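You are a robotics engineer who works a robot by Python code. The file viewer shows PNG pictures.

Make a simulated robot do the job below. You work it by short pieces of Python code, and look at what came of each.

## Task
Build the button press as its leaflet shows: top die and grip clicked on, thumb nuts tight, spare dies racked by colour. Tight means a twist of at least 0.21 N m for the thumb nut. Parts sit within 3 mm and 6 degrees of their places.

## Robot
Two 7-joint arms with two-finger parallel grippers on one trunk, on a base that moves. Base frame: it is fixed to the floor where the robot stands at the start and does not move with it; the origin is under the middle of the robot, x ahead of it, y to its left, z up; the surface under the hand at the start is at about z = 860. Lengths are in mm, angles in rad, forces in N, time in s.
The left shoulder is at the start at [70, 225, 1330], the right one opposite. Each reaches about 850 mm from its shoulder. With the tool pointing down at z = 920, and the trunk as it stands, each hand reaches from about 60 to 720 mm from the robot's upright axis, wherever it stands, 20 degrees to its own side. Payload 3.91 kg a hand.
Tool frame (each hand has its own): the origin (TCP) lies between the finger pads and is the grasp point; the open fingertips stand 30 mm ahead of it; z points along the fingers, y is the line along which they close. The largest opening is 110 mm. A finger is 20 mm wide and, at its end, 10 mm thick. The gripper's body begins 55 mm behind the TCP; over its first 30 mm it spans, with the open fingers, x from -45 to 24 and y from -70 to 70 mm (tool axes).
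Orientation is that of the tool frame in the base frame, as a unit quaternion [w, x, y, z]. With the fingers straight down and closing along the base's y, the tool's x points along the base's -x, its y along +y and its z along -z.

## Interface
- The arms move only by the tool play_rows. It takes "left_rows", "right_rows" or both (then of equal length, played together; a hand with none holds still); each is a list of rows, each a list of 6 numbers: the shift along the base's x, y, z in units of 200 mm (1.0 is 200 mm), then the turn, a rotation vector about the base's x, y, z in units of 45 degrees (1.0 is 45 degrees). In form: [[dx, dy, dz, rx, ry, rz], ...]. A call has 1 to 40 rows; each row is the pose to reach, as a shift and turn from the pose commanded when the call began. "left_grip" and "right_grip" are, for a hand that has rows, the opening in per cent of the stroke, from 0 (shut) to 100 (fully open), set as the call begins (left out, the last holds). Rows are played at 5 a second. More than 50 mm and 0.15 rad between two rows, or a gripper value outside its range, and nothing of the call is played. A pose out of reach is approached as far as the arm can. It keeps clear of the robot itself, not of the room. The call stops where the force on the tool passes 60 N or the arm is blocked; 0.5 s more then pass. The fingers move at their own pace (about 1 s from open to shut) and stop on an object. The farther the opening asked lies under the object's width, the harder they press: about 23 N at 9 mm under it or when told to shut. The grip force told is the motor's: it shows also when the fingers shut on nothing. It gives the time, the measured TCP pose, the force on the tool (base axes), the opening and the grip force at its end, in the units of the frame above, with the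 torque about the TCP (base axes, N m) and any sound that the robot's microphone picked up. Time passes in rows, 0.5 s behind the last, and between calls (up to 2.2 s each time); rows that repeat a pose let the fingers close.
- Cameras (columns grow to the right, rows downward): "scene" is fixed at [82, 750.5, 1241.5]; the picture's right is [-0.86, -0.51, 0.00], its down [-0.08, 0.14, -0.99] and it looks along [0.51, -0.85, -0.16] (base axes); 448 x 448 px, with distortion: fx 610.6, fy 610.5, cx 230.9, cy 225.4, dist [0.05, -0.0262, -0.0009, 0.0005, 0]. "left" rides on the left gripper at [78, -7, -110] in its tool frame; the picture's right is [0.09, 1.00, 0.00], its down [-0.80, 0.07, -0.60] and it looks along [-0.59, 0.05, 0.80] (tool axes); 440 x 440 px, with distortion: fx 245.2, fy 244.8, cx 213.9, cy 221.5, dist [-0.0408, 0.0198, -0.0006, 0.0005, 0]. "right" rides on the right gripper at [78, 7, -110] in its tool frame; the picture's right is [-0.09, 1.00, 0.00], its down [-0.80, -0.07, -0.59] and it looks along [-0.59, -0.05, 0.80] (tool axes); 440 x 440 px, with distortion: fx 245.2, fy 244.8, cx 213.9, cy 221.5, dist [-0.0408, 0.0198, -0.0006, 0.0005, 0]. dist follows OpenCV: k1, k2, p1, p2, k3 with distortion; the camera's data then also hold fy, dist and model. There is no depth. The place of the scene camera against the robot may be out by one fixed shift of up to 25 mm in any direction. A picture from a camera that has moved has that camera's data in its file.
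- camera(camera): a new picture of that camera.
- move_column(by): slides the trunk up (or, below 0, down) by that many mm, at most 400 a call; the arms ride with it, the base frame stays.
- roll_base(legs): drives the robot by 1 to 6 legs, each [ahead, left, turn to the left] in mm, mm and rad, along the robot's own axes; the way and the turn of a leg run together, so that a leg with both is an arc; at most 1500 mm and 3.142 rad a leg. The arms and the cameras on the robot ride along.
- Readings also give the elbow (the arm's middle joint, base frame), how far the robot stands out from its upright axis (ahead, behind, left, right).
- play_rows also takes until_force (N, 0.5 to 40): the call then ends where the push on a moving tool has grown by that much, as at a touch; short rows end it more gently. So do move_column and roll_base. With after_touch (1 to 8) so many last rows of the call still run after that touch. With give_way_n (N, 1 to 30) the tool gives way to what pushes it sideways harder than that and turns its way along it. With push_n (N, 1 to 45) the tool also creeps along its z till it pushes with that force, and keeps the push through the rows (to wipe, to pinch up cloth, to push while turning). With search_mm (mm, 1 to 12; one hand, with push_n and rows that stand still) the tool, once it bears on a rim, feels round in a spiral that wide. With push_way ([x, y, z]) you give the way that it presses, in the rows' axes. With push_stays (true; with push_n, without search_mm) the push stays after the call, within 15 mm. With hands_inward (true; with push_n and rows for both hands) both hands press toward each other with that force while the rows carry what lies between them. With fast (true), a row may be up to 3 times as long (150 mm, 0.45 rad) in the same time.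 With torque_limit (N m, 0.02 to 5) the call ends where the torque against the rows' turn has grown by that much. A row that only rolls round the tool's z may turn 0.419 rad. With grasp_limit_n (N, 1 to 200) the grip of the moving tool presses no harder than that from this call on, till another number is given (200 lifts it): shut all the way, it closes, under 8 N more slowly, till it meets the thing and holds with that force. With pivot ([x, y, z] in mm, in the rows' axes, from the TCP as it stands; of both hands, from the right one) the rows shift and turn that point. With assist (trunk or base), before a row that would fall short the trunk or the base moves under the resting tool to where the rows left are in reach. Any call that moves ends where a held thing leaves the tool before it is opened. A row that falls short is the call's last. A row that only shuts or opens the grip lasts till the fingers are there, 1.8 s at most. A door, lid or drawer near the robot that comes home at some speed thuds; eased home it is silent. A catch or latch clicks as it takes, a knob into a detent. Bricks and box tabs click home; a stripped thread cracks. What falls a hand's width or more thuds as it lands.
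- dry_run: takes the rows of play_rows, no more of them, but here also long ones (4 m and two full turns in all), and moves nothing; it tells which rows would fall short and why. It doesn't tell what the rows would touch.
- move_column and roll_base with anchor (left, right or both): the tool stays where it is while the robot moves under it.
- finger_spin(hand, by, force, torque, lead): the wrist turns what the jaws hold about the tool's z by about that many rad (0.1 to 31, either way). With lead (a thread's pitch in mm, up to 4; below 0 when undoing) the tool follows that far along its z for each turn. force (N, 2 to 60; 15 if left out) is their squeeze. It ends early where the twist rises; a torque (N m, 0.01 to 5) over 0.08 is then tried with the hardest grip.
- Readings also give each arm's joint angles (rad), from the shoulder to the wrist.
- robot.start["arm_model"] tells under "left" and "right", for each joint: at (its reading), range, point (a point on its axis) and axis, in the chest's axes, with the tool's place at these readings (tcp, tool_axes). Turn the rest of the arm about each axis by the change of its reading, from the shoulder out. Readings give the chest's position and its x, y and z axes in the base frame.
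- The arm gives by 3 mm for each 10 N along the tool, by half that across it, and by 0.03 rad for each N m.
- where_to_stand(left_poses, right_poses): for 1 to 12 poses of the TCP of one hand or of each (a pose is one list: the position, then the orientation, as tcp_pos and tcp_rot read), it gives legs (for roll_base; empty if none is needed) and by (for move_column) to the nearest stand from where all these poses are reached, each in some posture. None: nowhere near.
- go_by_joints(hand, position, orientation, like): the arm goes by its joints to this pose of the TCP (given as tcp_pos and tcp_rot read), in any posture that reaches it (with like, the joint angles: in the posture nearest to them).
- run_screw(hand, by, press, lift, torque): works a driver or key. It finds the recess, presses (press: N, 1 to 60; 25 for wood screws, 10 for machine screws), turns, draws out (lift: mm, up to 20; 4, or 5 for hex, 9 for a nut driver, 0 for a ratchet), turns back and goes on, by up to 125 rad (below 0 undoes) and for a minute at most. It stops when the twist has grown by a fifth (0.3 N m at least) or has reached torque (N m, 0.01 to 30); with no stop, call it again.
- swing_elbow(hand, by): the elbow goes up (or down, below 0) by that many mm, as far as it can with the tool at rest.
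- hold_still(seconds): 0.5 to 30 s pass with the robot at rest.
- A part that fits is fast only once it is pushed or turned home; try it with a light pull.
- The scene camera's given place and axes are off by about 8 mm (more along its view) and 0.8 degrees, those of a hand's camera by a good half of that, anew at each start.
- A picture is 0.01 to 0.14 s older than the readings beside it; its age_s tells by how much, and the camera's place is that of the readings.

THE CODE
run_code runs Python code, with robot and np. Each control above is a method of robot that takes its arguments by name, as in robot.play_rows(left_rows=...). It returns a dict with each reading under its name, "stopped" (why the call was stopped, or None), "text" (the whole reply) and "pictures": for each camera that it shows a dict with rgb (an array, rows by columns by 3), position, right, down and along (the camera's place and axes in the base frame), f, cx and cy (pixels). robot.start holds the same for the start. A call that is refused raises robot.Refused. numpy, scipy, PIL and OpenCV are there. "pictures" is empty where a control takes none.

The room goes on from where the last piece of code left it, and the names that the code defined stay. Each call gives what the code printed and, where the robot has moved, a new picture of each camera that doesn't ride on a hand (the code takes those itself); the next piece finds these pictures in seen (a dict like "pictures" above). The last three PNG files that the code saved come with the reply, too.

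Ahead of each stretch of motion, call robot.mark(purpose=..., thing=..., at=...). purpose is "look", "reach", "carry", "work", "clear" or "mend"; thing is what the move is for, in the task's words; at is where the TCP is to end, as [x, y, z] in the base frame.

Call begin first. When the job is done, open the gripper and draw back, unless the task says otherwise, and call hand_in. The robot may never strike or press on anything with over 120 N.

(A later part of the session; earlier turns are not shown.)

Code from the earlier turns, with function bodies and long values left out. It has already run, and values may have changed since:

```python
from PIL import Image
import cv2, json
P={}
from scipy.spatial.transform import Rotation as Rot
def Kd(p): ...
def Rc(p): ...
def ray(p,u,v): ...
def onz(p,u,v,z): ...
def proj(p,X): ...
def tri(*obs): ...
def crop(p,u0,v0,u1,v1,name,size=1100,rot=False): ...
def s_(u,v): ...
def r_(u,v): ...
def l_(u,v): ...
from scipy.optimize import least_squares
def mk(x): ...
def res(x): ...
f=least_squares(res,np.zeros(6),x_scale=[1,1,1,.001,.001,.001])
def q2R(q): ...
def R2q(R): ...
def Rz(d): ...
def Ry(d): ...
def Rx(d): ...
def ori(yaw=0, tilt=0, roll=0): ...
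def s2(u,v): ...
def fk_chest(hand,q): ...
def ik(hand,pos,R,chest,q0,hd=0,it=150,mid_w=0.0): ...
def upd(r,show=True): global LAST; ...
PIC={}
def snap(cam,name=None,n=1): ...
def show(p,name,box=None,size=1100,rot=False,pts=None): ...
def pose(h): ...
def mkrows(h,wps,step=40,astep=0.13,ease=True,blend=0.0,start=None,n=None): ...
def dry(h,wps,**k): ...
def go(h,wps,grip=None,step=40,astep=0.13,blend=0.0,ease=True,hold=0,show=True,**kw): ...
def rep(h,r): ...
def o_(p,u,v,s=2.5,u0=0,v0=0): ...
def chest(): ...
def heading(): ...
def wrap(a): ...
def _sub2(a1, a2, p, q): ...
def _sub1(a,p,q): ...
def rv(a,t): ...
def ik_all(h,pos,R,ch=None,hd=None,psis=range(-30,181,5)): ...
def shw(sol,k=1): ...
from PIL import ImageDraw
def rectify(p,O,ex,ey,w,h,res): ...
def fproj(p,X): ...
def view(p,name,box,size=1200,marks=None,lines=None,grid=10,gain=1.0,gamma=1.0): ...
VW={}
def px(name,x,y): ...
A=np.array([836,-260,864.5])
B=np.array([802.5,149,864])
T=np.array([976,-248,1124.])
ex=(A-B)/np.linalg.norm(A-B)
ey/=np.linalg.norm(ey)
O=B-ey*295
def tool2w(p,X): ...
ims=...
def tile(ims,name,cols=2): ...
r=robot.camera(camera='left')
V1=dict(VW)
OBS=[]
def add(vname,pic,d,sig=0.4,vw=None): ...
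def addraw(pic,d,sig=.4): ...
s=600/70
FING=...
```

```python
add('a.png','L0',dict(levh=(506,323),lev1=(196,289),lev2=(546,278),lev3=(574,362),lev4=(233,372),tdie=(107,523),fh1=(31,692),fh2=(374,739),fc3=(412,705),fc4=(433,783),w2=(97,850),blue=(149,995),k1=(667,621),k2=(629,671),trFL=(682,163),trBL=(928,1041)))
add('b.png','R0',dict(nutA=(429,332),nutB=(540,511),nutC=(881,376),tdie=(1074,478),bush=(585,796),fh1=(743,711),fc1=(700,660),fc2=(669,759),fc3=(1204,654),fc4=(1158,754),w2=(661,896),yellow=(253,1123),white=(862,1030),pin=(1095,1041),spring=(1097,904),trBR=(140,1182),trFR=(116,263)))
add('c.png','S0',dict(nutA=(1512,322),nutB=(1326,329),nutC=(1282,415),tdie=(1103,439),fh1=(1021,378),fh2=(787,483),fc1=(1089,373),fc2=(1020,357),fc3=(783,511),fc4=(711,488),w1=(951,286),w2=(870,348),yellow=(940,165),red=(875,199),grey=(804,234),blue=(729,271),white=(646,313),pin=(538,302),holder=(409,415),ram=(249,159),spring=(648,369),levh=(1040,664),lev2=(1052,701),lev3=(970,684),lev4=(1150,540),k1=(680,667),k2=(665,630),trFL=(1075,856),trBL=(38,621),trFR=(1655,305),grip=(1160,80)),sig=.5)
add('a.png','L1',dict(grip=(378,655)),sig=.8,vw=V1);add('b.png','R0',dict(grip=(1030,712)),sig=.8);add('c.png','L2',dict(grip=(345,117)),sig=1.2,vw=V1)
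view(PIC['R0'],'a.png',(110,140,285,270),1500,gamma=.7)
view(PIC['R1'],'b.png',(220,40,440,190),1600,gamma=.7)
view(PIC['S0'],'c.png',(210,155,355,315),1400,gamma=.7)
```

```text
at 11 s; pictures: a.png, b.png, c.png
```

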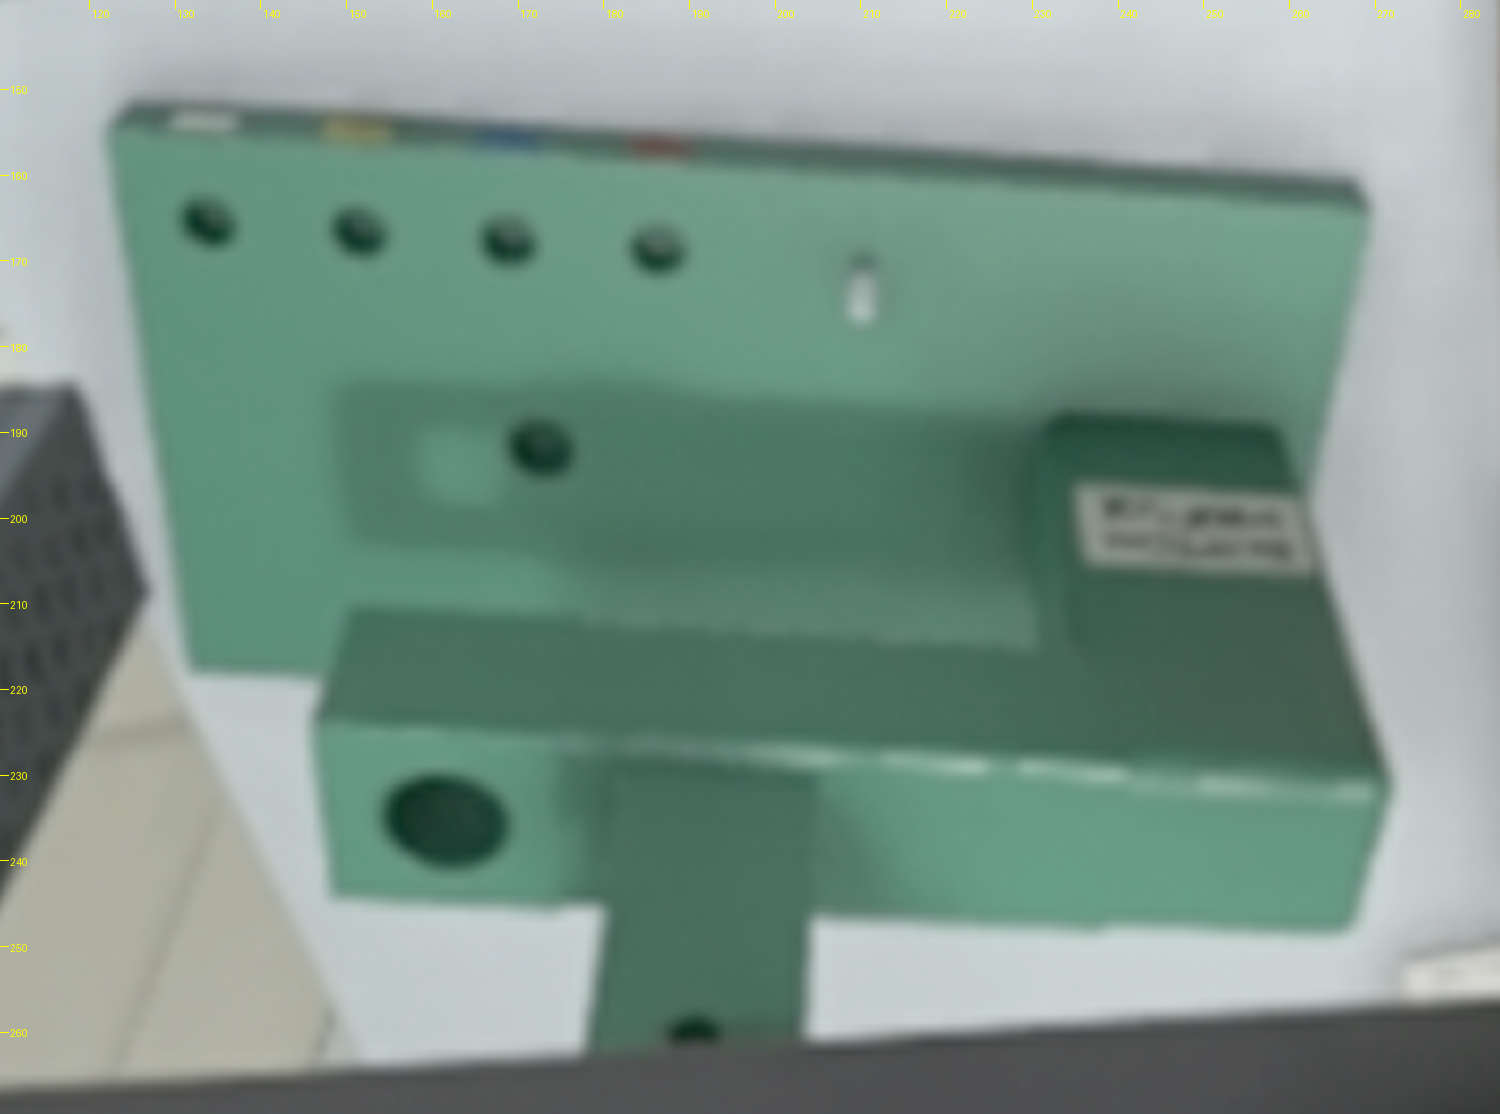

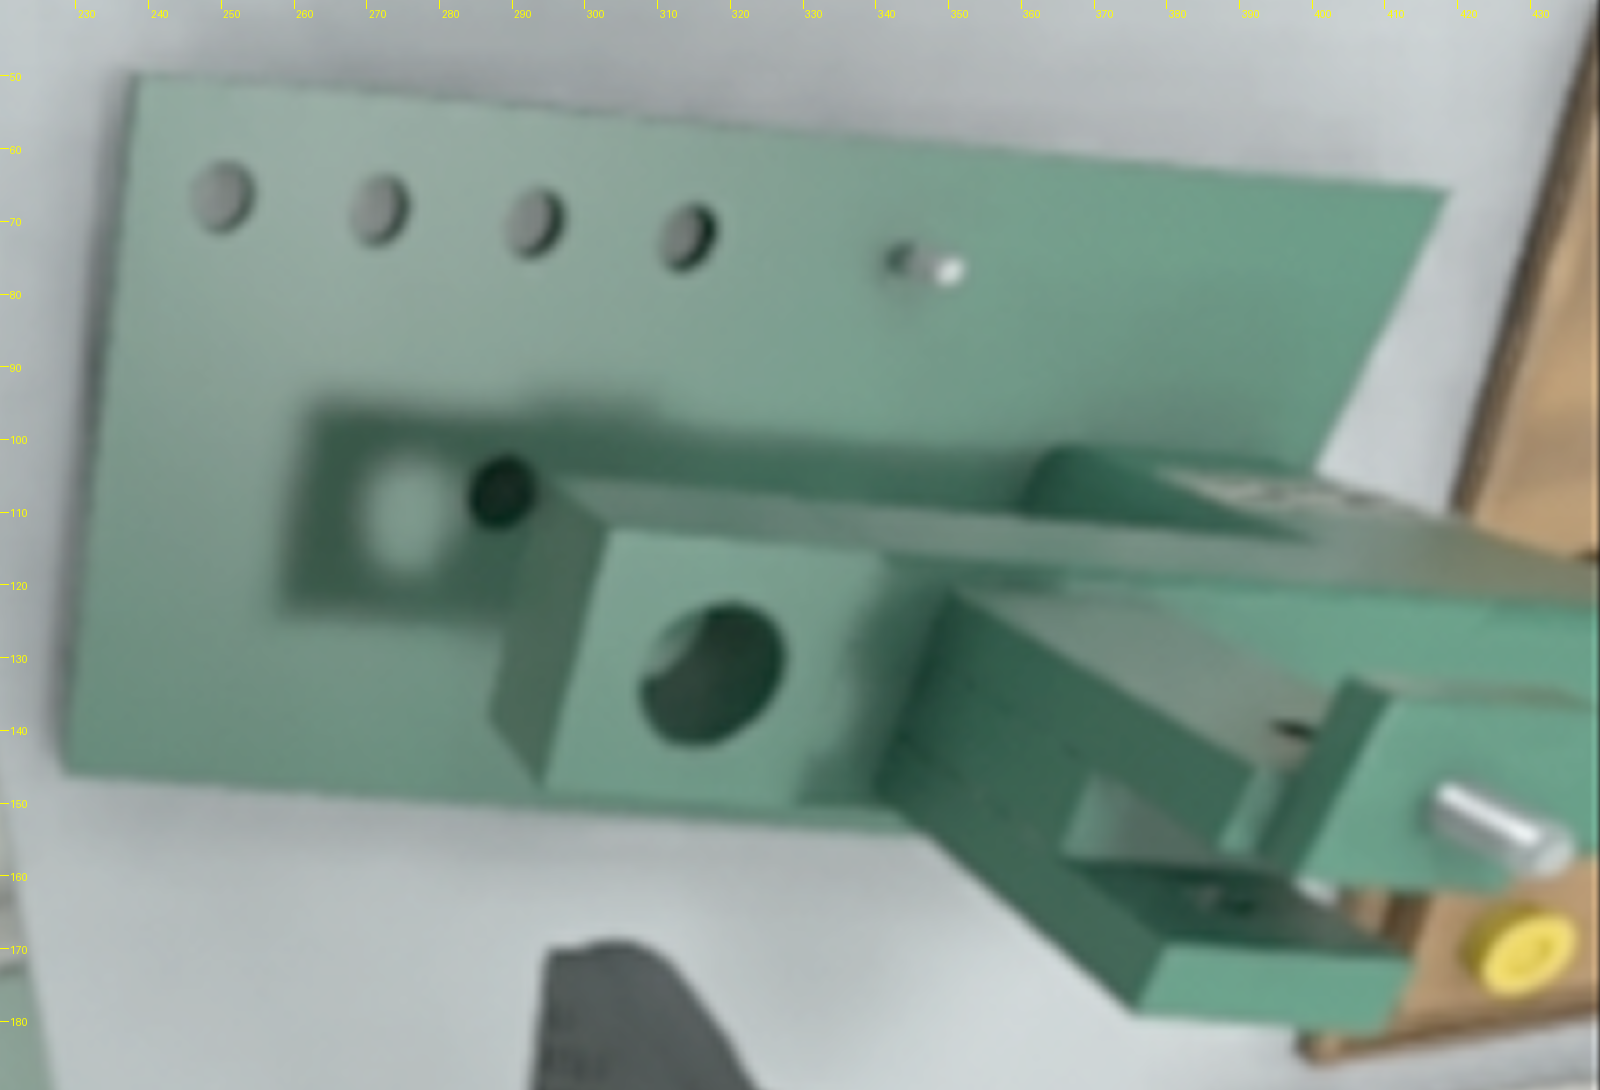

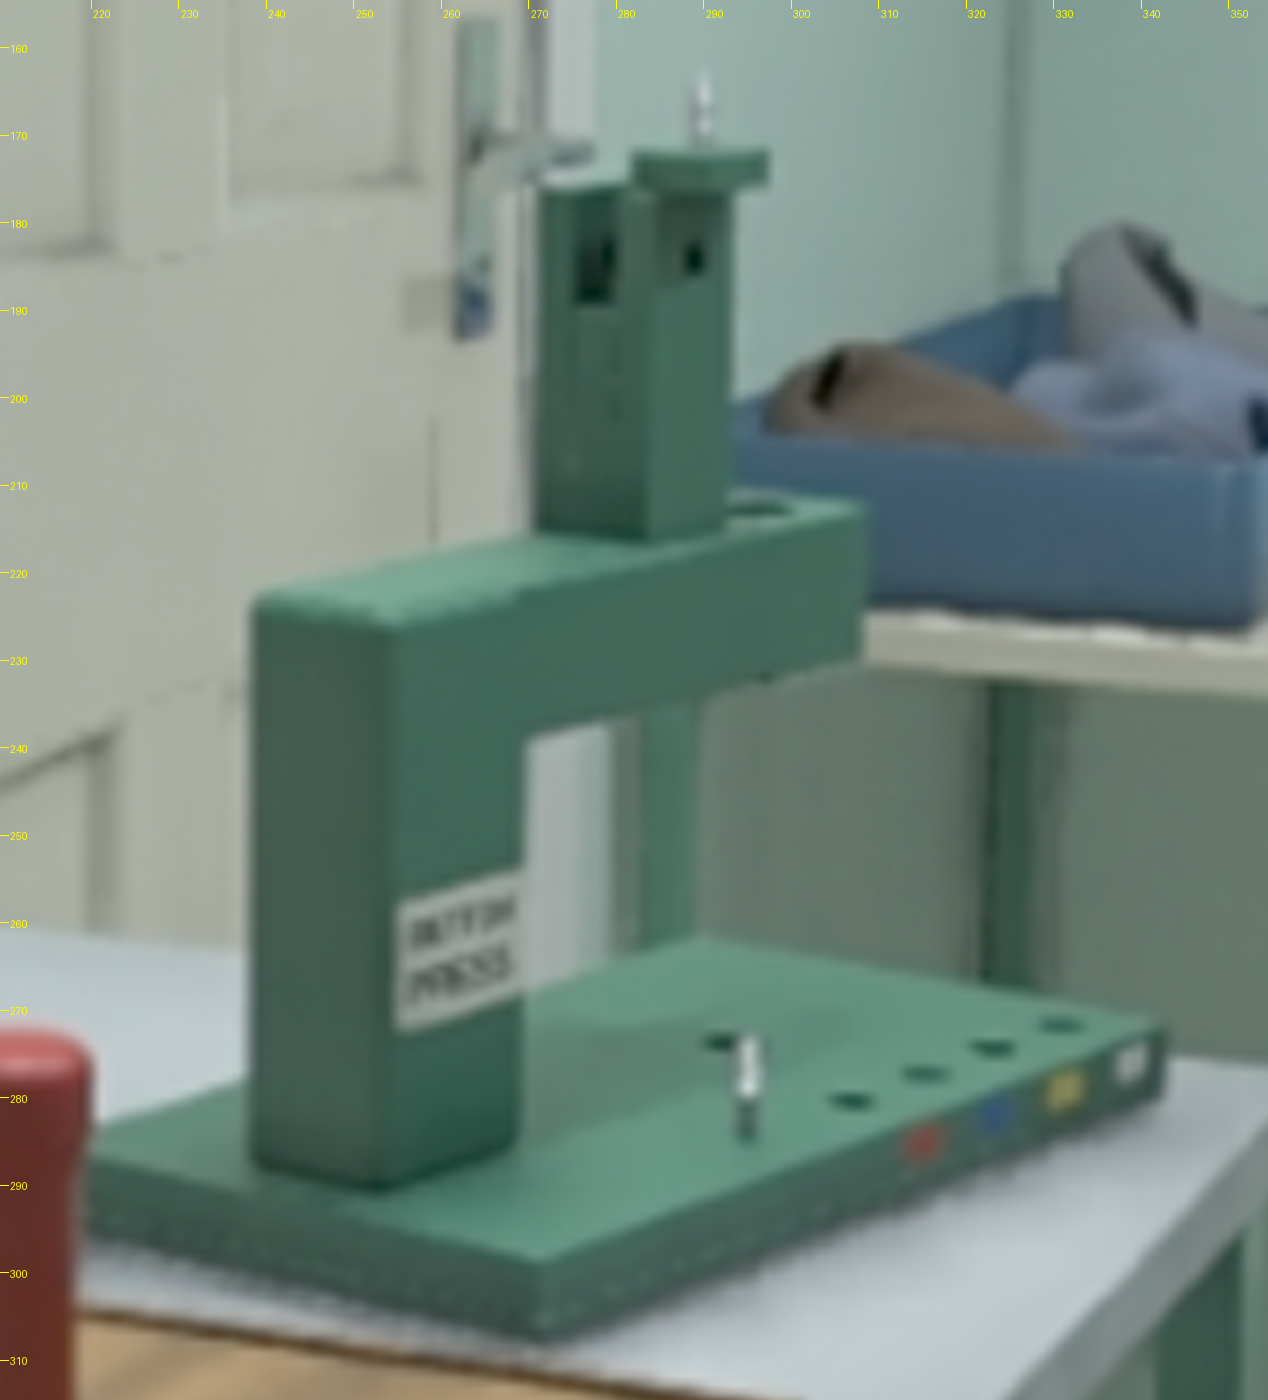

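```python
add('a.png','R0',dict(bFR=(108,131),bFL=(1371,211),bBR=(191,671),h1=(208,222),h2=(359,231),h3=(508,241),h4=(658,250),hole=(541,448),st1=(861,313),aFR=(313,721),aBR=(332,897),aFRlow=(351,606),bore=(445,822),pinhole=(693,1036)))
add('b.png','R1',dict(bFR=(138,74),bFL=(1452,190),bBR=(66,774),h1=(224,197),h2=(380,210),h3=(536,223),h4=(689,236),hole=(502,492),st1=(949,270),aFR=(611,528),aBR=(543,789),aFRlow=(541,473),bore=(712,673),pinhole=(1297,729),st3=(1545,851),yellow=(1526,954),e1=(1392,697),e2=(1297,884),e3=(1166,943),e4=(1133,1013),e5=(1415,959),e6=(1383,1030),slot1=(1099,773),slot2=(1062,854)))
add('c.png','S0',dict(bFR=(1167,1022),bFL=(543,1263),bBR=(694,933),h1=(1061,1026),h2=(992,1048),h3=(925,1074),h4=(851,1101),hole=(724,1043),st1=(749,1038),aFR=(868,505),aFRlow=(865,657),bore=(758,510),pinhole=(694,258),st3=(703,76),e1=(769,149),e6=(539,187),bFLlow=(543,1343),bFRlow=(1165,1095)),sig=.5)
add('a.png','R0',dict(bFLlow=(1355,180),bFRlow=(130,102)),sig=.7)
s=1000/290
addraw('R2',{k:((x+.5)/s+150-.5,(y+.5)/s-.5) for k,(x,y) in dict(bFR=(584,123),bBR=(497,470),h1=(617,183),h2=(692,189),h3=(766,195),h4=(840,202),hole=(728,330),aFR=(893,329),aBR=(833,465),aFRlow=(831,312),bore=(929,403)).items()},.5)
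# leaflet patches
RES=2;recs={k:cv2.cvtColor(rectify(PIC[k],O,ex,ey,410,295,RES),cv2.COLOR_RGB2GRAY).astype(np.float32) for k in['L2','L3','L4','L5']}
def okpix(uv):
    u,v=uv
    if not(12<u<428 and 10<v<235): return False
    if v>150 and (u<130 or u>275): return False
    return True
nl=0
for X in range(25,400,30):
  for Y in range(45,285,30):
    Pw=O+X*ex+Y*ey; vis=[k for k in recs if okpix(fproj(PIC[k],Pw)[0])]
    if len(vis)<2: continue
    ref=[k for k in ['L5','L4','L3'] if k in vis][0]; hw=12*RES
    T_=recs[ref][Y*RES-hw:Y*RES+hw,X*RES-hw:X*RES+hw]
    if T_.std()<18: continue
    got=[(ref,Pw)]
    for k in vis:
        if k==ref: continue
        m=7*RES; W_=recs[k][max(0,Y*RES-hw-m):Y*RES+hw+m,X*RES-hw-m:X*RES+hw+m]
        if W_.shape!=(2*(hw+m),)*2: continue
        c=cv2.matchTemplate(W_,T_,cv2.TM_CCOEFF_NORMED); j,i=np.unravel_index(c.argmax(),c.shape)
        if c[j,i]<.88 or min(i,j)==0 or max(i,j)==2*m: continue
        sx=(c[j,i-1]-c[j,i+1])/(2*(c[j,i-1]-2*c[j,i]+c[j,i+1]));sy=(c[j-1,i]-c[j+1,i])/(2*(c[j-1,i]-2*c[j,i]+c[j+1,i]))
        got.append((k,Pw+(i+sx-m)/RES*ex+(j+sy-m)/RES*ey))
    if len(got)>1:
        nl+=1
        for k,Q in got: OBS.append((k,f'lf{X}_{Y}',*fproj(PIC[k],Q)[0],.3))
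print(nl)
def orth(M): U,_,Vt=np.linalg.svd(M); return U@Vt
NOM={'left':(np.array([78,-6.9,-110.]),orth(np.mean([p['R'].T@Rc(p) for p in PIC.values() if p.get('cam')=='left'],0))),
     'right':(np.array([78,6.9,-110.]),None)}
Mr=np.diag([1,-1,1.]);NOM['right']=(NOM['right'][0],Mr@NOM['left'][1]@np.diag([-1,1,1.]))
print(NOM)
from scipy.sparse import lil_matrix
MNT={'left':np.zeros(6),'right':np.zeros(6)};SC=np.r_[f.x];PT={};DP={};FP=np.array([10,30.])
def toolpose0(p):
    t,Rn=NOM[p['cam']]; R=orth(Rc(p))@Rn.T; return p['position']-R@t,R
def cal(p,mnt=None,sc=None,dp=None):
    q=dict(p)
    if 'cam' in p:
        m=(mnt or MNT)[p['cam']]; t0,R=p.setdefault('_tp',toolpose0(p)); t,Rn=NOM[p['cam']]
        if dp is not None: t0=t0+dp[:3]; R=Rot.from_rotvec(dp[3:]).as_matrix()@R
        q['position']=t0+R@(t+m[:3]); C=R@Rot.from_rotvec(m[3:]).as_matrix()@Rn; q['tcp']=t0;q['R']=R
    else:
        x=SC if sc is None else sc; q['position']=p['position']+x[:3]; C=Rot.from_rotvec(x[3:]).as_matrix()@orth(Rc(p))
    q['right'],q['down'],q['along']=C.T; return q
def BA(sp=0.7,sr=0.002,verbose=True):
    global SC,FP
    cnt={}
    for o in OBS: cnt[o[1]]=cnt.get(o[1],0)+1
    ob=[o for o in OBS if cnt[o[1]]>1]; pts=sorted({o[1] for o in ob}); pics=sorted({o[0] for o in ob}); hp=[k for k in pics if 'cam' in PIC[k]]
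    for n in pts:
        if n not in PT: PT[n]=tri(*[(cal(PIC[o[0]]),o[2],o[3]) for o in ob if o[1]==n])[0]
    x0=np.r_[MNT['left'],MNT['right'],SC,FP,np.concatenate([DP.get(k,np.zeros(6)) for k in hp]),np.concatenate([PT[n] for n in pts])]
    o0=20;o1=o0+6*len(hp); G={k:([pts.index(o[1]) for o in ob if o[0]==k],np.array([o[2:] for o in ob if o[0]==k])) for k in pics}
    def un(x): return {'left':x[:6],'right':x[6:12]},x[12:18],x[18:20],{k:x[o0+6*i:o0+6*i+6] for i,k in enumerate(hp)},x[o1:].reshape(-1,3)
    def res(x,det=False):
        m,sc,fp,dp,X=un(x);out=[]
        for k in pics:
            idx,a=G[k]; e=(fproj(cal(PIC[k],m,sc,dp.get(k)),X[idx])-a[:,:2])
            if det: print(k,'rms',np.sqrt((e**2).mean()).round(2),[(pts[i],ee.round(1).tolist()) for i,ee in zip(idx,e) if np.abs(ee).max()>1.2],dp[k].round(4) if k in dp else '')
            out.append((e/a[:,2:]).ravel())
        for h,w,sx,sy,u,v in FING:
            c=cal(PIC['L1' if h=='left' else 'R1'],m); e=fproj(c,tool2w(c,[sx*fp[0],sy*w/2,fp[1]]))[0]-[u,v]; out.append(e/.5)
            if det: print(h,w,e.round(2),end=' ')
        out+=[x[0:3]/3,x[3:6]/.006,x[6:9]/3,x[9:12]/.006,sc[:3]/15,sc[3:]/.012,(fp-[10,30])/.5]+[dp[k]/np.r_[[sp]*3,[sr]*3] for k in hp]
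        return np.concatenate(out)
    xs=np.ones(len(x0))
    for i in [3,9,15]+[o0+6*i+3 for i in range(len(hp))]: xs[i:i+3]=.003
    ft=least_squares(res,x0,x_scale=xs,loss='soft_l1',f_scale=1.5,max_nfev=25)
    m,SC,FP,dp,X=un(ft.x); MNT.update(m);DP.update(dp);PT.update(dict(zip(pts,X)))
    if verbose:
        res(ft.x,True); sd=np.sqrt(np.diag(np.linalg.inv(ft.jac.T@ft.jac)))
        print('\ncost',ft.cost,'mnt',{k:v.round(4).tolist() for k,v in m.items()},'sd',sd[:12].round(4).tolist(),SC.round(4),FP)
np.set_printoptions(suppress=True,linewidth=200)
import time;t0=time.time();BA();print(time.time()-t0)
for n,X in PT.items():
    if not n.startswith('lf'): print(n,X.round(1))
```

```text
26
{'left': (array([  78. ,   -6.9, -110. ]), array([[ 8.80755638e-02, -8.01122340e-01, -5.91984536e-01],
       [ 9.96113706e-01,  7.10871691e-02,  5.20009478e-02],
       [ 4.23383764e-04, -5.94263923e-01,  8.04269986e-01]])), 'right': (array([  78. ,    6.9, -110. ]), array([[-8.80755638e-02, -8.01122340e-01, -5.91984536e-01],
       [ 9.96113706e-01, -7.10871691e-02, -5.20009478e-02],
       [-4.23383764e-04, -5.94263923e-01,  8.04269986e-01]]))}
L0 rms 0.19 [] [ 0.0991  0.1963 -0.0951  0.0004 -0.0001  0.0009]
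L1 rms 0.26 [('grip', [0.1, 1.4])] [-0.1737 -0.2115  0.2137 -0.0011  0.0002 -0.0011]
L2 rms 0.11 [] [ 0.6984  0.278   0.1838  0.0007 -0.0014  0.0015]
L3 rms 0.05 [] [-0.6082  0.067  -0.0324  0.0002  0.0006 -0.0004]
L4 rms 0.04 [] [ 0.0014 -0.0696  0.1004  0.     -0.0002  0.0002]
L5 rms 0.06 [] [-0.1296 -0.2055 -0.5499 -0.0004  0.0006  0.0001]
R0 rms 0.23 [('grip', [0.6, 1.3])] [ 0.2136 -0.3173  0.0746  0.0001 -0.001  -0.0017]
R1 rms 0.15 [] [ 0.0959 -0.0222  0.1322 -0.0005 -0.      0.0012]
R2 rms 0.31 [] [-0.1395  0.2635 -0.0633  0.001  -0.     -0.0004]
S0 rms 0.28 [] 
left 110 [-0.03  0.12] left 110 [ 0.3  -0.46] left 110 [0.06 0.14] left 110 [-0.32  0.13] right 110 [-0.18 -0.13] right 110 [0.42 0.45] right 110 [ 0.02 -0.18] right 110 [-0.12 -0.17] 
cost 53.51981703755931 mnt {'left': [-1.8648, 4.6571, 2.3084, -0.0075, -0.0003, -0.0048], 'right': [0.3896, 3.9572, 2.3631, -0.0033, -0.0135, -0.0011]} sd [0.4128, 0.3906, 0.7344, 0.0021, 0.0026, 0.0015, 0.5201, 0.4711, 0.7808, 0.0023, 0.0032, 0.0019] [-11.1831  10.2744  -9.2195   0.0082   0.0061  -0.0092] [ 9.50826555 29.61152979]
26.549123287200928
aBR [ 648.5 -505.7 1021.6]
aFR [ 605.6 -499.  1020.1]
aFRlow [ 605.4 -499.3  982.7]
bBR [ 690.4 -584.4  879.9]
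bFL [ 587.7 -279.9  879.8]
bFLlow [ 587.5 -280.5  860.8]
bFR [ 543.4 -561.3  878. ]
bFRlow [ 543.5 -561.4  859.1]
blue [753.4 -57.4 893.4]
bore [ 630.1 -479.3 1021.9]
bush [ 645.7 -127.2  909.7]
e1 [ 607.3 -435.9 1117.5]
e6 [ 658.3 -411.7 1108.4]
fc1 [629.3 -82.3 872. ]
fc2 [658.3 -84.  873. ]
fc3 [638.9  57.6 873.7]
fc4 [668.   55.9 875.1]
fh1 [644.9 -67.3 873.5]
fh2 [652.5  40.5 874. ]
grey [ 758.8 -103.2  892.9]
grip [593.7 -70.2 975.2]
h1 [ 566.6 -543.9  879. ]
h2 [ 571.8 -510.2  879.4]
h3 [ 577.  -476.6  879.8]
h4 [ 582.5 -442.8  879.7]
holder [735.8 102.8 898.4]
hole [ 631.8 -479.   879.8]
k1 [604.5 144.1 869.1]
k2 [622.4 129.  869.8]
lev1 [504.   41.1 884.8]
lev2 [493.1 140.6 885. ]
lev3 [516.1 142.7 884.8]
lev4 [528.1  42.3 883. ]
levh [506.7 125.7 885.2]
nutA [ 529.2 -179.   879.5]
nutB [ 577.4 -141.7  879.6]
nutC [549.2 -64.6 880.2]
pin [742.8  43.2 913.9]
pinhole [ 621.3 -425.8 1090.7]
ram [730.3 161.8 988.8]
red [ 763.1 -148.5  892.8]
ring [ 688.3 -203.   863.8]
spring [704.2  39.5 897.7]
st1 [ 590.  -396.7  905.2]
st3 [ 620.1 -425.2 1135.3]
tdie [577.3 -10.1 885.2]
trBL [767.2 207.2 870.6]
trBR [ 813.6 -219.5  869.4]
trFL [464.6 174.3 867.7]
trFR [ 510.5 -252.7  866.7]
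w1 [ 723.3 -138.3  870.5]
w2 [708.4 -72.5 870.8]
white [748.8 -11.4 893.6]
yellow [ 768.8 -194.7  892.8]
at 11 s; pictures: none, as the robot has not moved
```

```python
LEVEL=[['bBR','bFL','bFR','h1','h2','h3','h4','hole'],['trBL','trBR','trFL','trFR'],['blue','grey','red','white','yellow'],['fc1','fc2','fc3','fc4','fh1','fh2'],['nutA','nutB','nutC'],['lev1','lev2','lev3','lev4','levh'],['aBR','aFR','bore'],['w1','w2'],['k1','k2']]
PLUMB=[('bore','hole'),('aFR','aFRlow')]
def BA(sp=0.2,sr=0.0005,verbose=True,skip=()):
    global SC,FP
    cnt={}
    OB=[o for o in OBS if o[0] not in skip]
    for o in OB: cnt[o[1]]=cnt.get(o[1],0)+1
    ob=[o for o in OB if cnt[o[1]]>1]; pts=sorted({o[1] for o in ob}); pics=sorted({o[0] for o in ob}); hp=[k for k in pics if 'cam' in PIC[k]]; I={n:i for i,n in enumerate(pts)}
    for n in pts:
        if n not in PT: PT[n]=tri(*[(cal(PIC[o[0]]),o[2],o[3]) for o in ob if o[1]==n])[0]
    x=np.r_[MNT['left'],MNT['right'],SC,FP,np.zeros(6*len(hp)),np.concatenate([PT[n] for n in pts])]
    o0=20;o1=o0+6*len(hp); G={k:([I[o[1]] for o in ob if o[0]==k],np.array([o[2:] for o in ob if o[0]==k])) for k in pics}
    def un(x): return {'left':x[:6],'right':x[6:12]},x[12:18],x[18:20],{k:x[o0+6*i:o0+6*i+6] for i,k in enumerate(hp)},x[o1:].reshape(-1,3)
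    def rpic(x,k):
        m,sc,fp,dp,X=un(x); idx,a=G[k]; return ((fproj(cal(PIC[k],m,sc,dp.get(k)),X[idx])-a[:,:2])/a[:,2:]).ravel()
    def rfin(x):
        m,sc,fp,dp,X=un(x); C={h:cal(PIC['L1' if h=='left' else 'R1'],m) for h in m}
        return np.concatenate([(fproj(C[h],tool2w(C[h],[sx*fp[0],sy*w/2,fp[1]]))[0]-[u,v])/.4 for h,w,sx,sy,u,v in FING])
    N=len(x); L=[];b=[]
    def lin(d,s,t=0):
        r=np.zeros(N)
        for i,c in d: r[i]+=c/s
        L.append(r);b.append(t/s)
    for i,s in enumerate([3]*3+[.006]*3+[3]*3+[.006]*3+[15]*3+[.012]*3): lin([(i,1)],s)
    lin([(18,1)],.5,10);lin([(19,1)],.5,30)
    for j in range(len(hp)):
        for i in range(6): lin([(o0+6*j+i,1)],sp if i<3 else sr)
    for g in LEVEL:
        g=[n for n in g if n in I]
        for n in g: lin([(o1+3*I[n]+2,1)]+[(o1+3*I[q]+2,-1/len(g)) for q in g],.1)
    for a_,b_ in PLUMB:
        for i in range(2): lin([(o1+3*I[a_]+i,1),(o1+3*I[b_]+i,-1)],.1)
    L=np.array(L);b=np.array(b)
    for it in range(6):
        Js=[];rs=[]
        for k in pics:
            r=rpic(x,k);J=np.zeros((len(r),N)); c0={'left':0,'right':6}.get(PIC[k].get('cam'),12)
            for i in list(range(c0,c0+6))+([o0+6*hp.index(k)+q for q in range(6)] if k in hp else []):
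                y=x.copy();y[i]+=1e-5;J[:,i]=(rpic(y,k)-r)/1e-5
            for i in range(3):
                y=x.copy();y[o1+i::3]+=1e-4;d=(rpic(y,k)-r)/1e-4
                for j,q in enumerate(G[k][0]): J[2*j:2*j+2,o1+3*q+i]=d[2*j:2*j+2]
            w=1/np.sqrt(np.sqrt(1+(r/1.5)**2));Js.append(J*w[:,None]);rs.append(r*w)
        r=rfin(x);J=np.zeros((len(r),N))
        for i in list(range(12))+[18,19]:
            y=x.copy();y[i]+=1e-5;J[:,i]=(rfin(y)-r)/1e-5
        J=np.vstack(Js+[J,L]);r=np.concatenate(rs+[r,L@x-b]);H=J.T@J;x=x-np.linalg.solve(H,J.T@r)
    m,SC,FP,dp,X=un(x); MNT.update(m);DP.update(dp);PT.update(dict(zip(pts,X)))
    if verbose:
        for k in pics:
            idx,a=G[k];e=rpic(x,k).reshape(-1,2)*a[:,2:]
            print(k,'rms',np.sqrt((e**2).mean()).round(2),[(pts[i],ee.round(1).tolist()) for i,ee in zip(idx,e) if np.abs(ee).max()>1.2],dp[k].round(4) if k in dp else '')
        sd=np.sqrt(np.diag(np.linalg.inv(H)))
        print('fing',(rfin(x)*.4).round(1),'\ncost',(r@r)/2,'mnt',{k:v.round(4).tolist() for k,v in m.items()},'sd',sd[:12].round(4).tolist(),SC.round(4),FP)
BA(.7,.002,True);BA(.2,.0005)
d=PT['h1']-PT['h4']+PT['bFR']-PT['bFL'];d[2]=0;U=d/np.linalg.norm(d);V=np.array([-U[1],U[0],0]);ZZ=np.array([0,0,1.]);F0=PT['hole'].copy()
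print(U,V,np.degrees(np.arctan2(V[1],V[0])),F0)
def toF(X): X=np.array(X)-F0; return np.array([X@U,X@V,X@ZZ])
def frF(u,v,z): return F0+u*U+v*V+z*ZZ
for n in ['bFR','bFL','bBR','bFLlow','h1','h2','h3','h4','st1','st3','aFR','aBR','aFRlow','bore','pinhole','e1','e6']: print(n,toF(PT[n]).round(1))
for n,X in PT.items():
    if not n.startswith('lf'): print(n,X.round(1),end='; ')
```

```text
L0 rms 0.2 [] [ 0.1338  0.3328 -0.0527  0.0005 -0.0001  0.0012]
L1 rms 0.28 [('grip', [0.1, 1.4])] [-0.0621 -0.1407  0.3478 -0.0012 -0.     -0.0014]
L2 rms 0.14 [] [ 0.6318 -0.0925 -0.1268  0.0006 -0.0013  0.001 ]
L3 rms 0.05 [] [-0.6518  0.2776 -0.1635  0.0003  0.0008 -0.0003]
L4 rms 0.04 [] [-0.0563 -0.2464 -0.0372 -0.0002 -0.0001  0.0001]
L5 rms 0.06 [] [-0.6332 -0.2138 -0.7839 -0.0008  0.0011  0.0006]
R0 rms 0.28 [] [ 0.5519 -0.2326  0.5739 -0.0002 -0.0017 -0.0017]
R1 rms 0.17 [] [ 0.2298 -0.0588  0.3075 -0.0004  0.0003  0.0006]
R2 rms 0.37 [] [-0.1216  0.3471 -0.0478  0.0013  0.0004 -0.0008]
S0 rms 0.29 [('bore', [-1.2, -0.1])] 
fing [-0.   0.2  0.3 -0.4  0.1  0.2 -0.3  0.2 -0.1 -0.1  0.4  0.4 -0.1 -0.3 -0.1 -0.2] 
cost 63.101513903149936 mnt {'left': [-2.2461, 4.7471, 1.9334, -0.007, 0.0025, -0.0046], 'right': [-0.4119, 4.3299, 1.6658, -0.0018, -0.0078, 0.0002]} sd [0.3557, 0.3389, 0.5953, 0.0019, 0.0023, 0.0014, 0.3674, 0.3895, 0.5997, 0.0019, 0.0022, 0.0016] [-10.2818  12.525   -7.9121   0.0058   0.0118  -0.0101] [ 9.48316354 29.39444557]
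L0 rms 0.23 [] [ 0.0691  0.1661 -0.0776  0.0006 -0.      0.0004]
L1 rms 0.28 [('grip', [0.0, 1.3])] [-0.2458 -0.2878  0.0873 -0.0009  0.0006 -0.0006]
L2 rms 0.19 [] [ 0.3941  0.1331  0.1181  0.0003 -0.0008  0.0003]
L3 rms 0.07 [] [-0.1796  0.0069 -0.0974  0.0001  0.0002 -0.0001]
L4 rms 0.05 [] [ 0.127   0.0713  0.1627  0.0001 -0.0001  0.    ]
L5 rms 0.09 [] [-0.2371 -0.0512 -0.314  -0.0001  0.0002  0.0001]
R0 rms 0.31 [('grip', [0.7, 1.3])] [ 0.2143 -0.073   0.1043 -0.0001 -0.0005 -0.0004]
R1 rms 0.2 [] [-0.0351 -0.0943 -0.0126 -0.0002  0.0002  0.0002]
R2 rms 0.41 [] [-0.1053  0.127   0.0305  0.0003  0.0002  0.0001]
S0 rms 0.32 [('bore', [-1.4, -0.1])] 
fing [-0.   0.3  0.3 -0.3 -0.1  0.2 -0.4  0.1 -0.1 -0.2  0.5  0.4 -0.1 -0.3 -0.2 -0.3] 
cost 88.52389391021214 mnt {'left': [-1.9617, 4.7069, 1.4573, -0.0076, 0.0011, -0.0042], 'right': [0.0547, 4.3151, 1.3373, -0.0018, -0.0109, 0.0002]} sd [0.2362, 0.2277, 0.5479, 0.0012, 0.0013, 0.0008, 0.2893, 0.2708, 0.5717, 0.0012, 0.0014, 0.0009] [-10.3555  10.9961  -6.8484   0.0073   0.0113  -0.0095] [ 9.50124696 28.93951761]
[-0.15702282 -0.98759497  0.        ] [ 0.98759497 -0.15702282  0.        ] -9.03413212114827 [ 630.49901026 -479.31379366  879.79177524]
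bFR [ 95.2 -74.   -0. ]
bFL [-189.9  -74.    -0. ]
bBR [95.1 75.1 -0. ]
bFLlow [-189.1  -74.7  -18.6]
h1 [ 74.4 -53.8  -0. ]
h2 [ 40.3 -53.8  -0. ]
h3 [  6.2 -53.8  -0. ]
h4 [-28.  -53.7  -0. ]
st1 [-74.9 -53.5  25.7]
st3 [-51.8 -18.6 255.9]
aFR [ 23.9 -21.9 141.5]
aBR [ 23.4  21.9 141.5]
aFRlow [ 23.9 -21.9 103.1]
bore [ -0.   -0.  141.5]
pinhole [-51.4 -17.5 211.1]
e1 [-39.2 -29.7 238.2]
e6 [-71.1  17.  228.8]
aBR [ 648.4 -505.9 1021.3]; aFR [ 605.1 -499.5 1021.3]; aFRlow [ 605.1 -499.5  982.8]; bBR [ 689.7 -585.   879.8]; bFL [ 587.2 -280.1  879.8]; bFLlow [ 586.4 -280.8  861.1]; bFR [ 542.5 -561.7  879.8]; bFRlow [ 542.4 -561.7  860. ]; blue [753.1 -58.3 892.4]; bore [ 630.5 -479.3 1021.3]; bush [ 644.7 -127.5  909.8]; e1 [ 607.3 -436.  1118. ]; e6 [ 658.4 -411.8 1108.6]; fc1 [627.9 -82.1 873.4]; fc2 [657.2 -84.2 873.4]; fc3 [638.1  57.4 873.4]; fc4 [667.6  55.5 873.4]; fh1 [643.9 -67.6 873.4]; fh2 [651.8  40.2 873.4]; grey [ 758.2 -103.8  892.4]; grip [592.8 -70.4 975.3]; h1 [ 565.7 -544.4  879.8]; h2 [ 571.1 -510.6  879.8]; h3 [ 576.4 -477.   879.8]; h4 [ 581.8 -443.2  879.8]; holder [735.5 102.6 897.6]; hole [ 630.5 -479.3  879.8]; k1 [603.6 144.1 869.4]; k2 [621.6 129.  869.4]; lev1 [503.1  41.  885.1]; lev2 [492.3 140.5 885.1]; lev3 [515.2 142.7 885.1]; lev4 [526.7  43.2 885.1]; levh [505.9 125.5 885.1]; nutA [ 528.3 -179.2  880. ]; nutB [ 576.5 -141.9  880. ]; nutC [548.4 -64.8 880. ]; pin [742.4  42.9 913.3]; pinhole [ 621.3 -425.8 1090.9]; ram [730.2 161.7 988.1]; red [ 762.3 -149.1  892.4]; ring [ 686.2 -201.8  866.3]; spring [703.6  39.2 897.1]; st1 [ 589.4 -397.   905.5]; st3 [ 620.2 -425.2 1135.7]; tdie [576.4 -10.4 885.3]; trBL [767.5 206.9 868.8]; trBR [ 812.7 -220.3  868.8]; trFL [463.6 174.6 868.8]; trFR [ 509.1 -253.1  868.8]; w1 [ 722.4 -138.8  870.3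]; w2 [707.6 -73.  870.3]; white [748.4 -11.8 892.4]; yellow [ 768.2 -195.4  892.4];
at 11 s; pictures: none, as the robot has not moved
```

```python
def boxlines(lo,hi):
    import itertools
    C=np.array(list(itertools.product(*zip(lo,hi))),float)
    return [C[[i,j]] for i in range(8) for j in range(i+1,8) if bin(i^j).count('1')==1]
SCN=cal(PIC['S0'])
def tp(h,n=1):
    p=snap(h,None,n); c=cal(p); return c['tcp'],c['R']
t,R=tp('left');print(t,pose('left')[0])
B=[((-45,-70,-85),(24,70,-55)),((-10,55,-55),(10,65,30)),((-10,-65,-55),(10,-55,30))]
ls=[fproj(SCN,t+l@R.T) for b in B for l in boxlines(*b)]
mk_=fproj(SCN,t+np.array([[78,-7,-110],[0,0,-110],[0,0,-135],[0,0,-190]])@R.T)
a=view(SCN,None,(45,120,195,275),800,lines=ls,marks=mk_,gamma=.5);b=view(SCN,None,(45,120,195,275),800,gamma=.45)
tile([a,b],'a.png')
t,R=tp('right');print(t,pose('right')[0])
ls=[fproj(SCN,t+l@R.T) for b in B for l in boxlines(*b)]
mk_=fproj(SCN,t+np.array([[78,7,-110],[0,0,-110],[0,0,-135],[0,0,-190]])@R.T)
a=view(SCN,None,(305,30,405,145),800,lines=ls,marks=mk_,gamma=.5);b=view(SCN,None,(305,30,405,145),800,gamma=.45)
c0=cal(P['scene']);t,R=cal(PIC['R0'])['tcp'],cal(PIC['R0'])['R']
ls=[fproj(SCN,t+l@R.T) for b in B for l in boxlines(*b)]
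mk_=fproj(SCN,t+np.array([[78,7,-110],[0,0,-110],[0,0,-135],[0,0,-190]])@R.T)
tile([a,b,view(c0,None,(320,10,430,150),800,lines=ls,marks=mk_,gamma=.45)],'b.png',3)
```

```text
[ 821.979415    -32.42754057 1021.56226894] [ 821.3  -33.  1021.1]
[ 612.44328319 -728.7867066  1218.2945088 ] [ 613.6 -727.5 1218.2]
at 11 s; pictures: a.png
```

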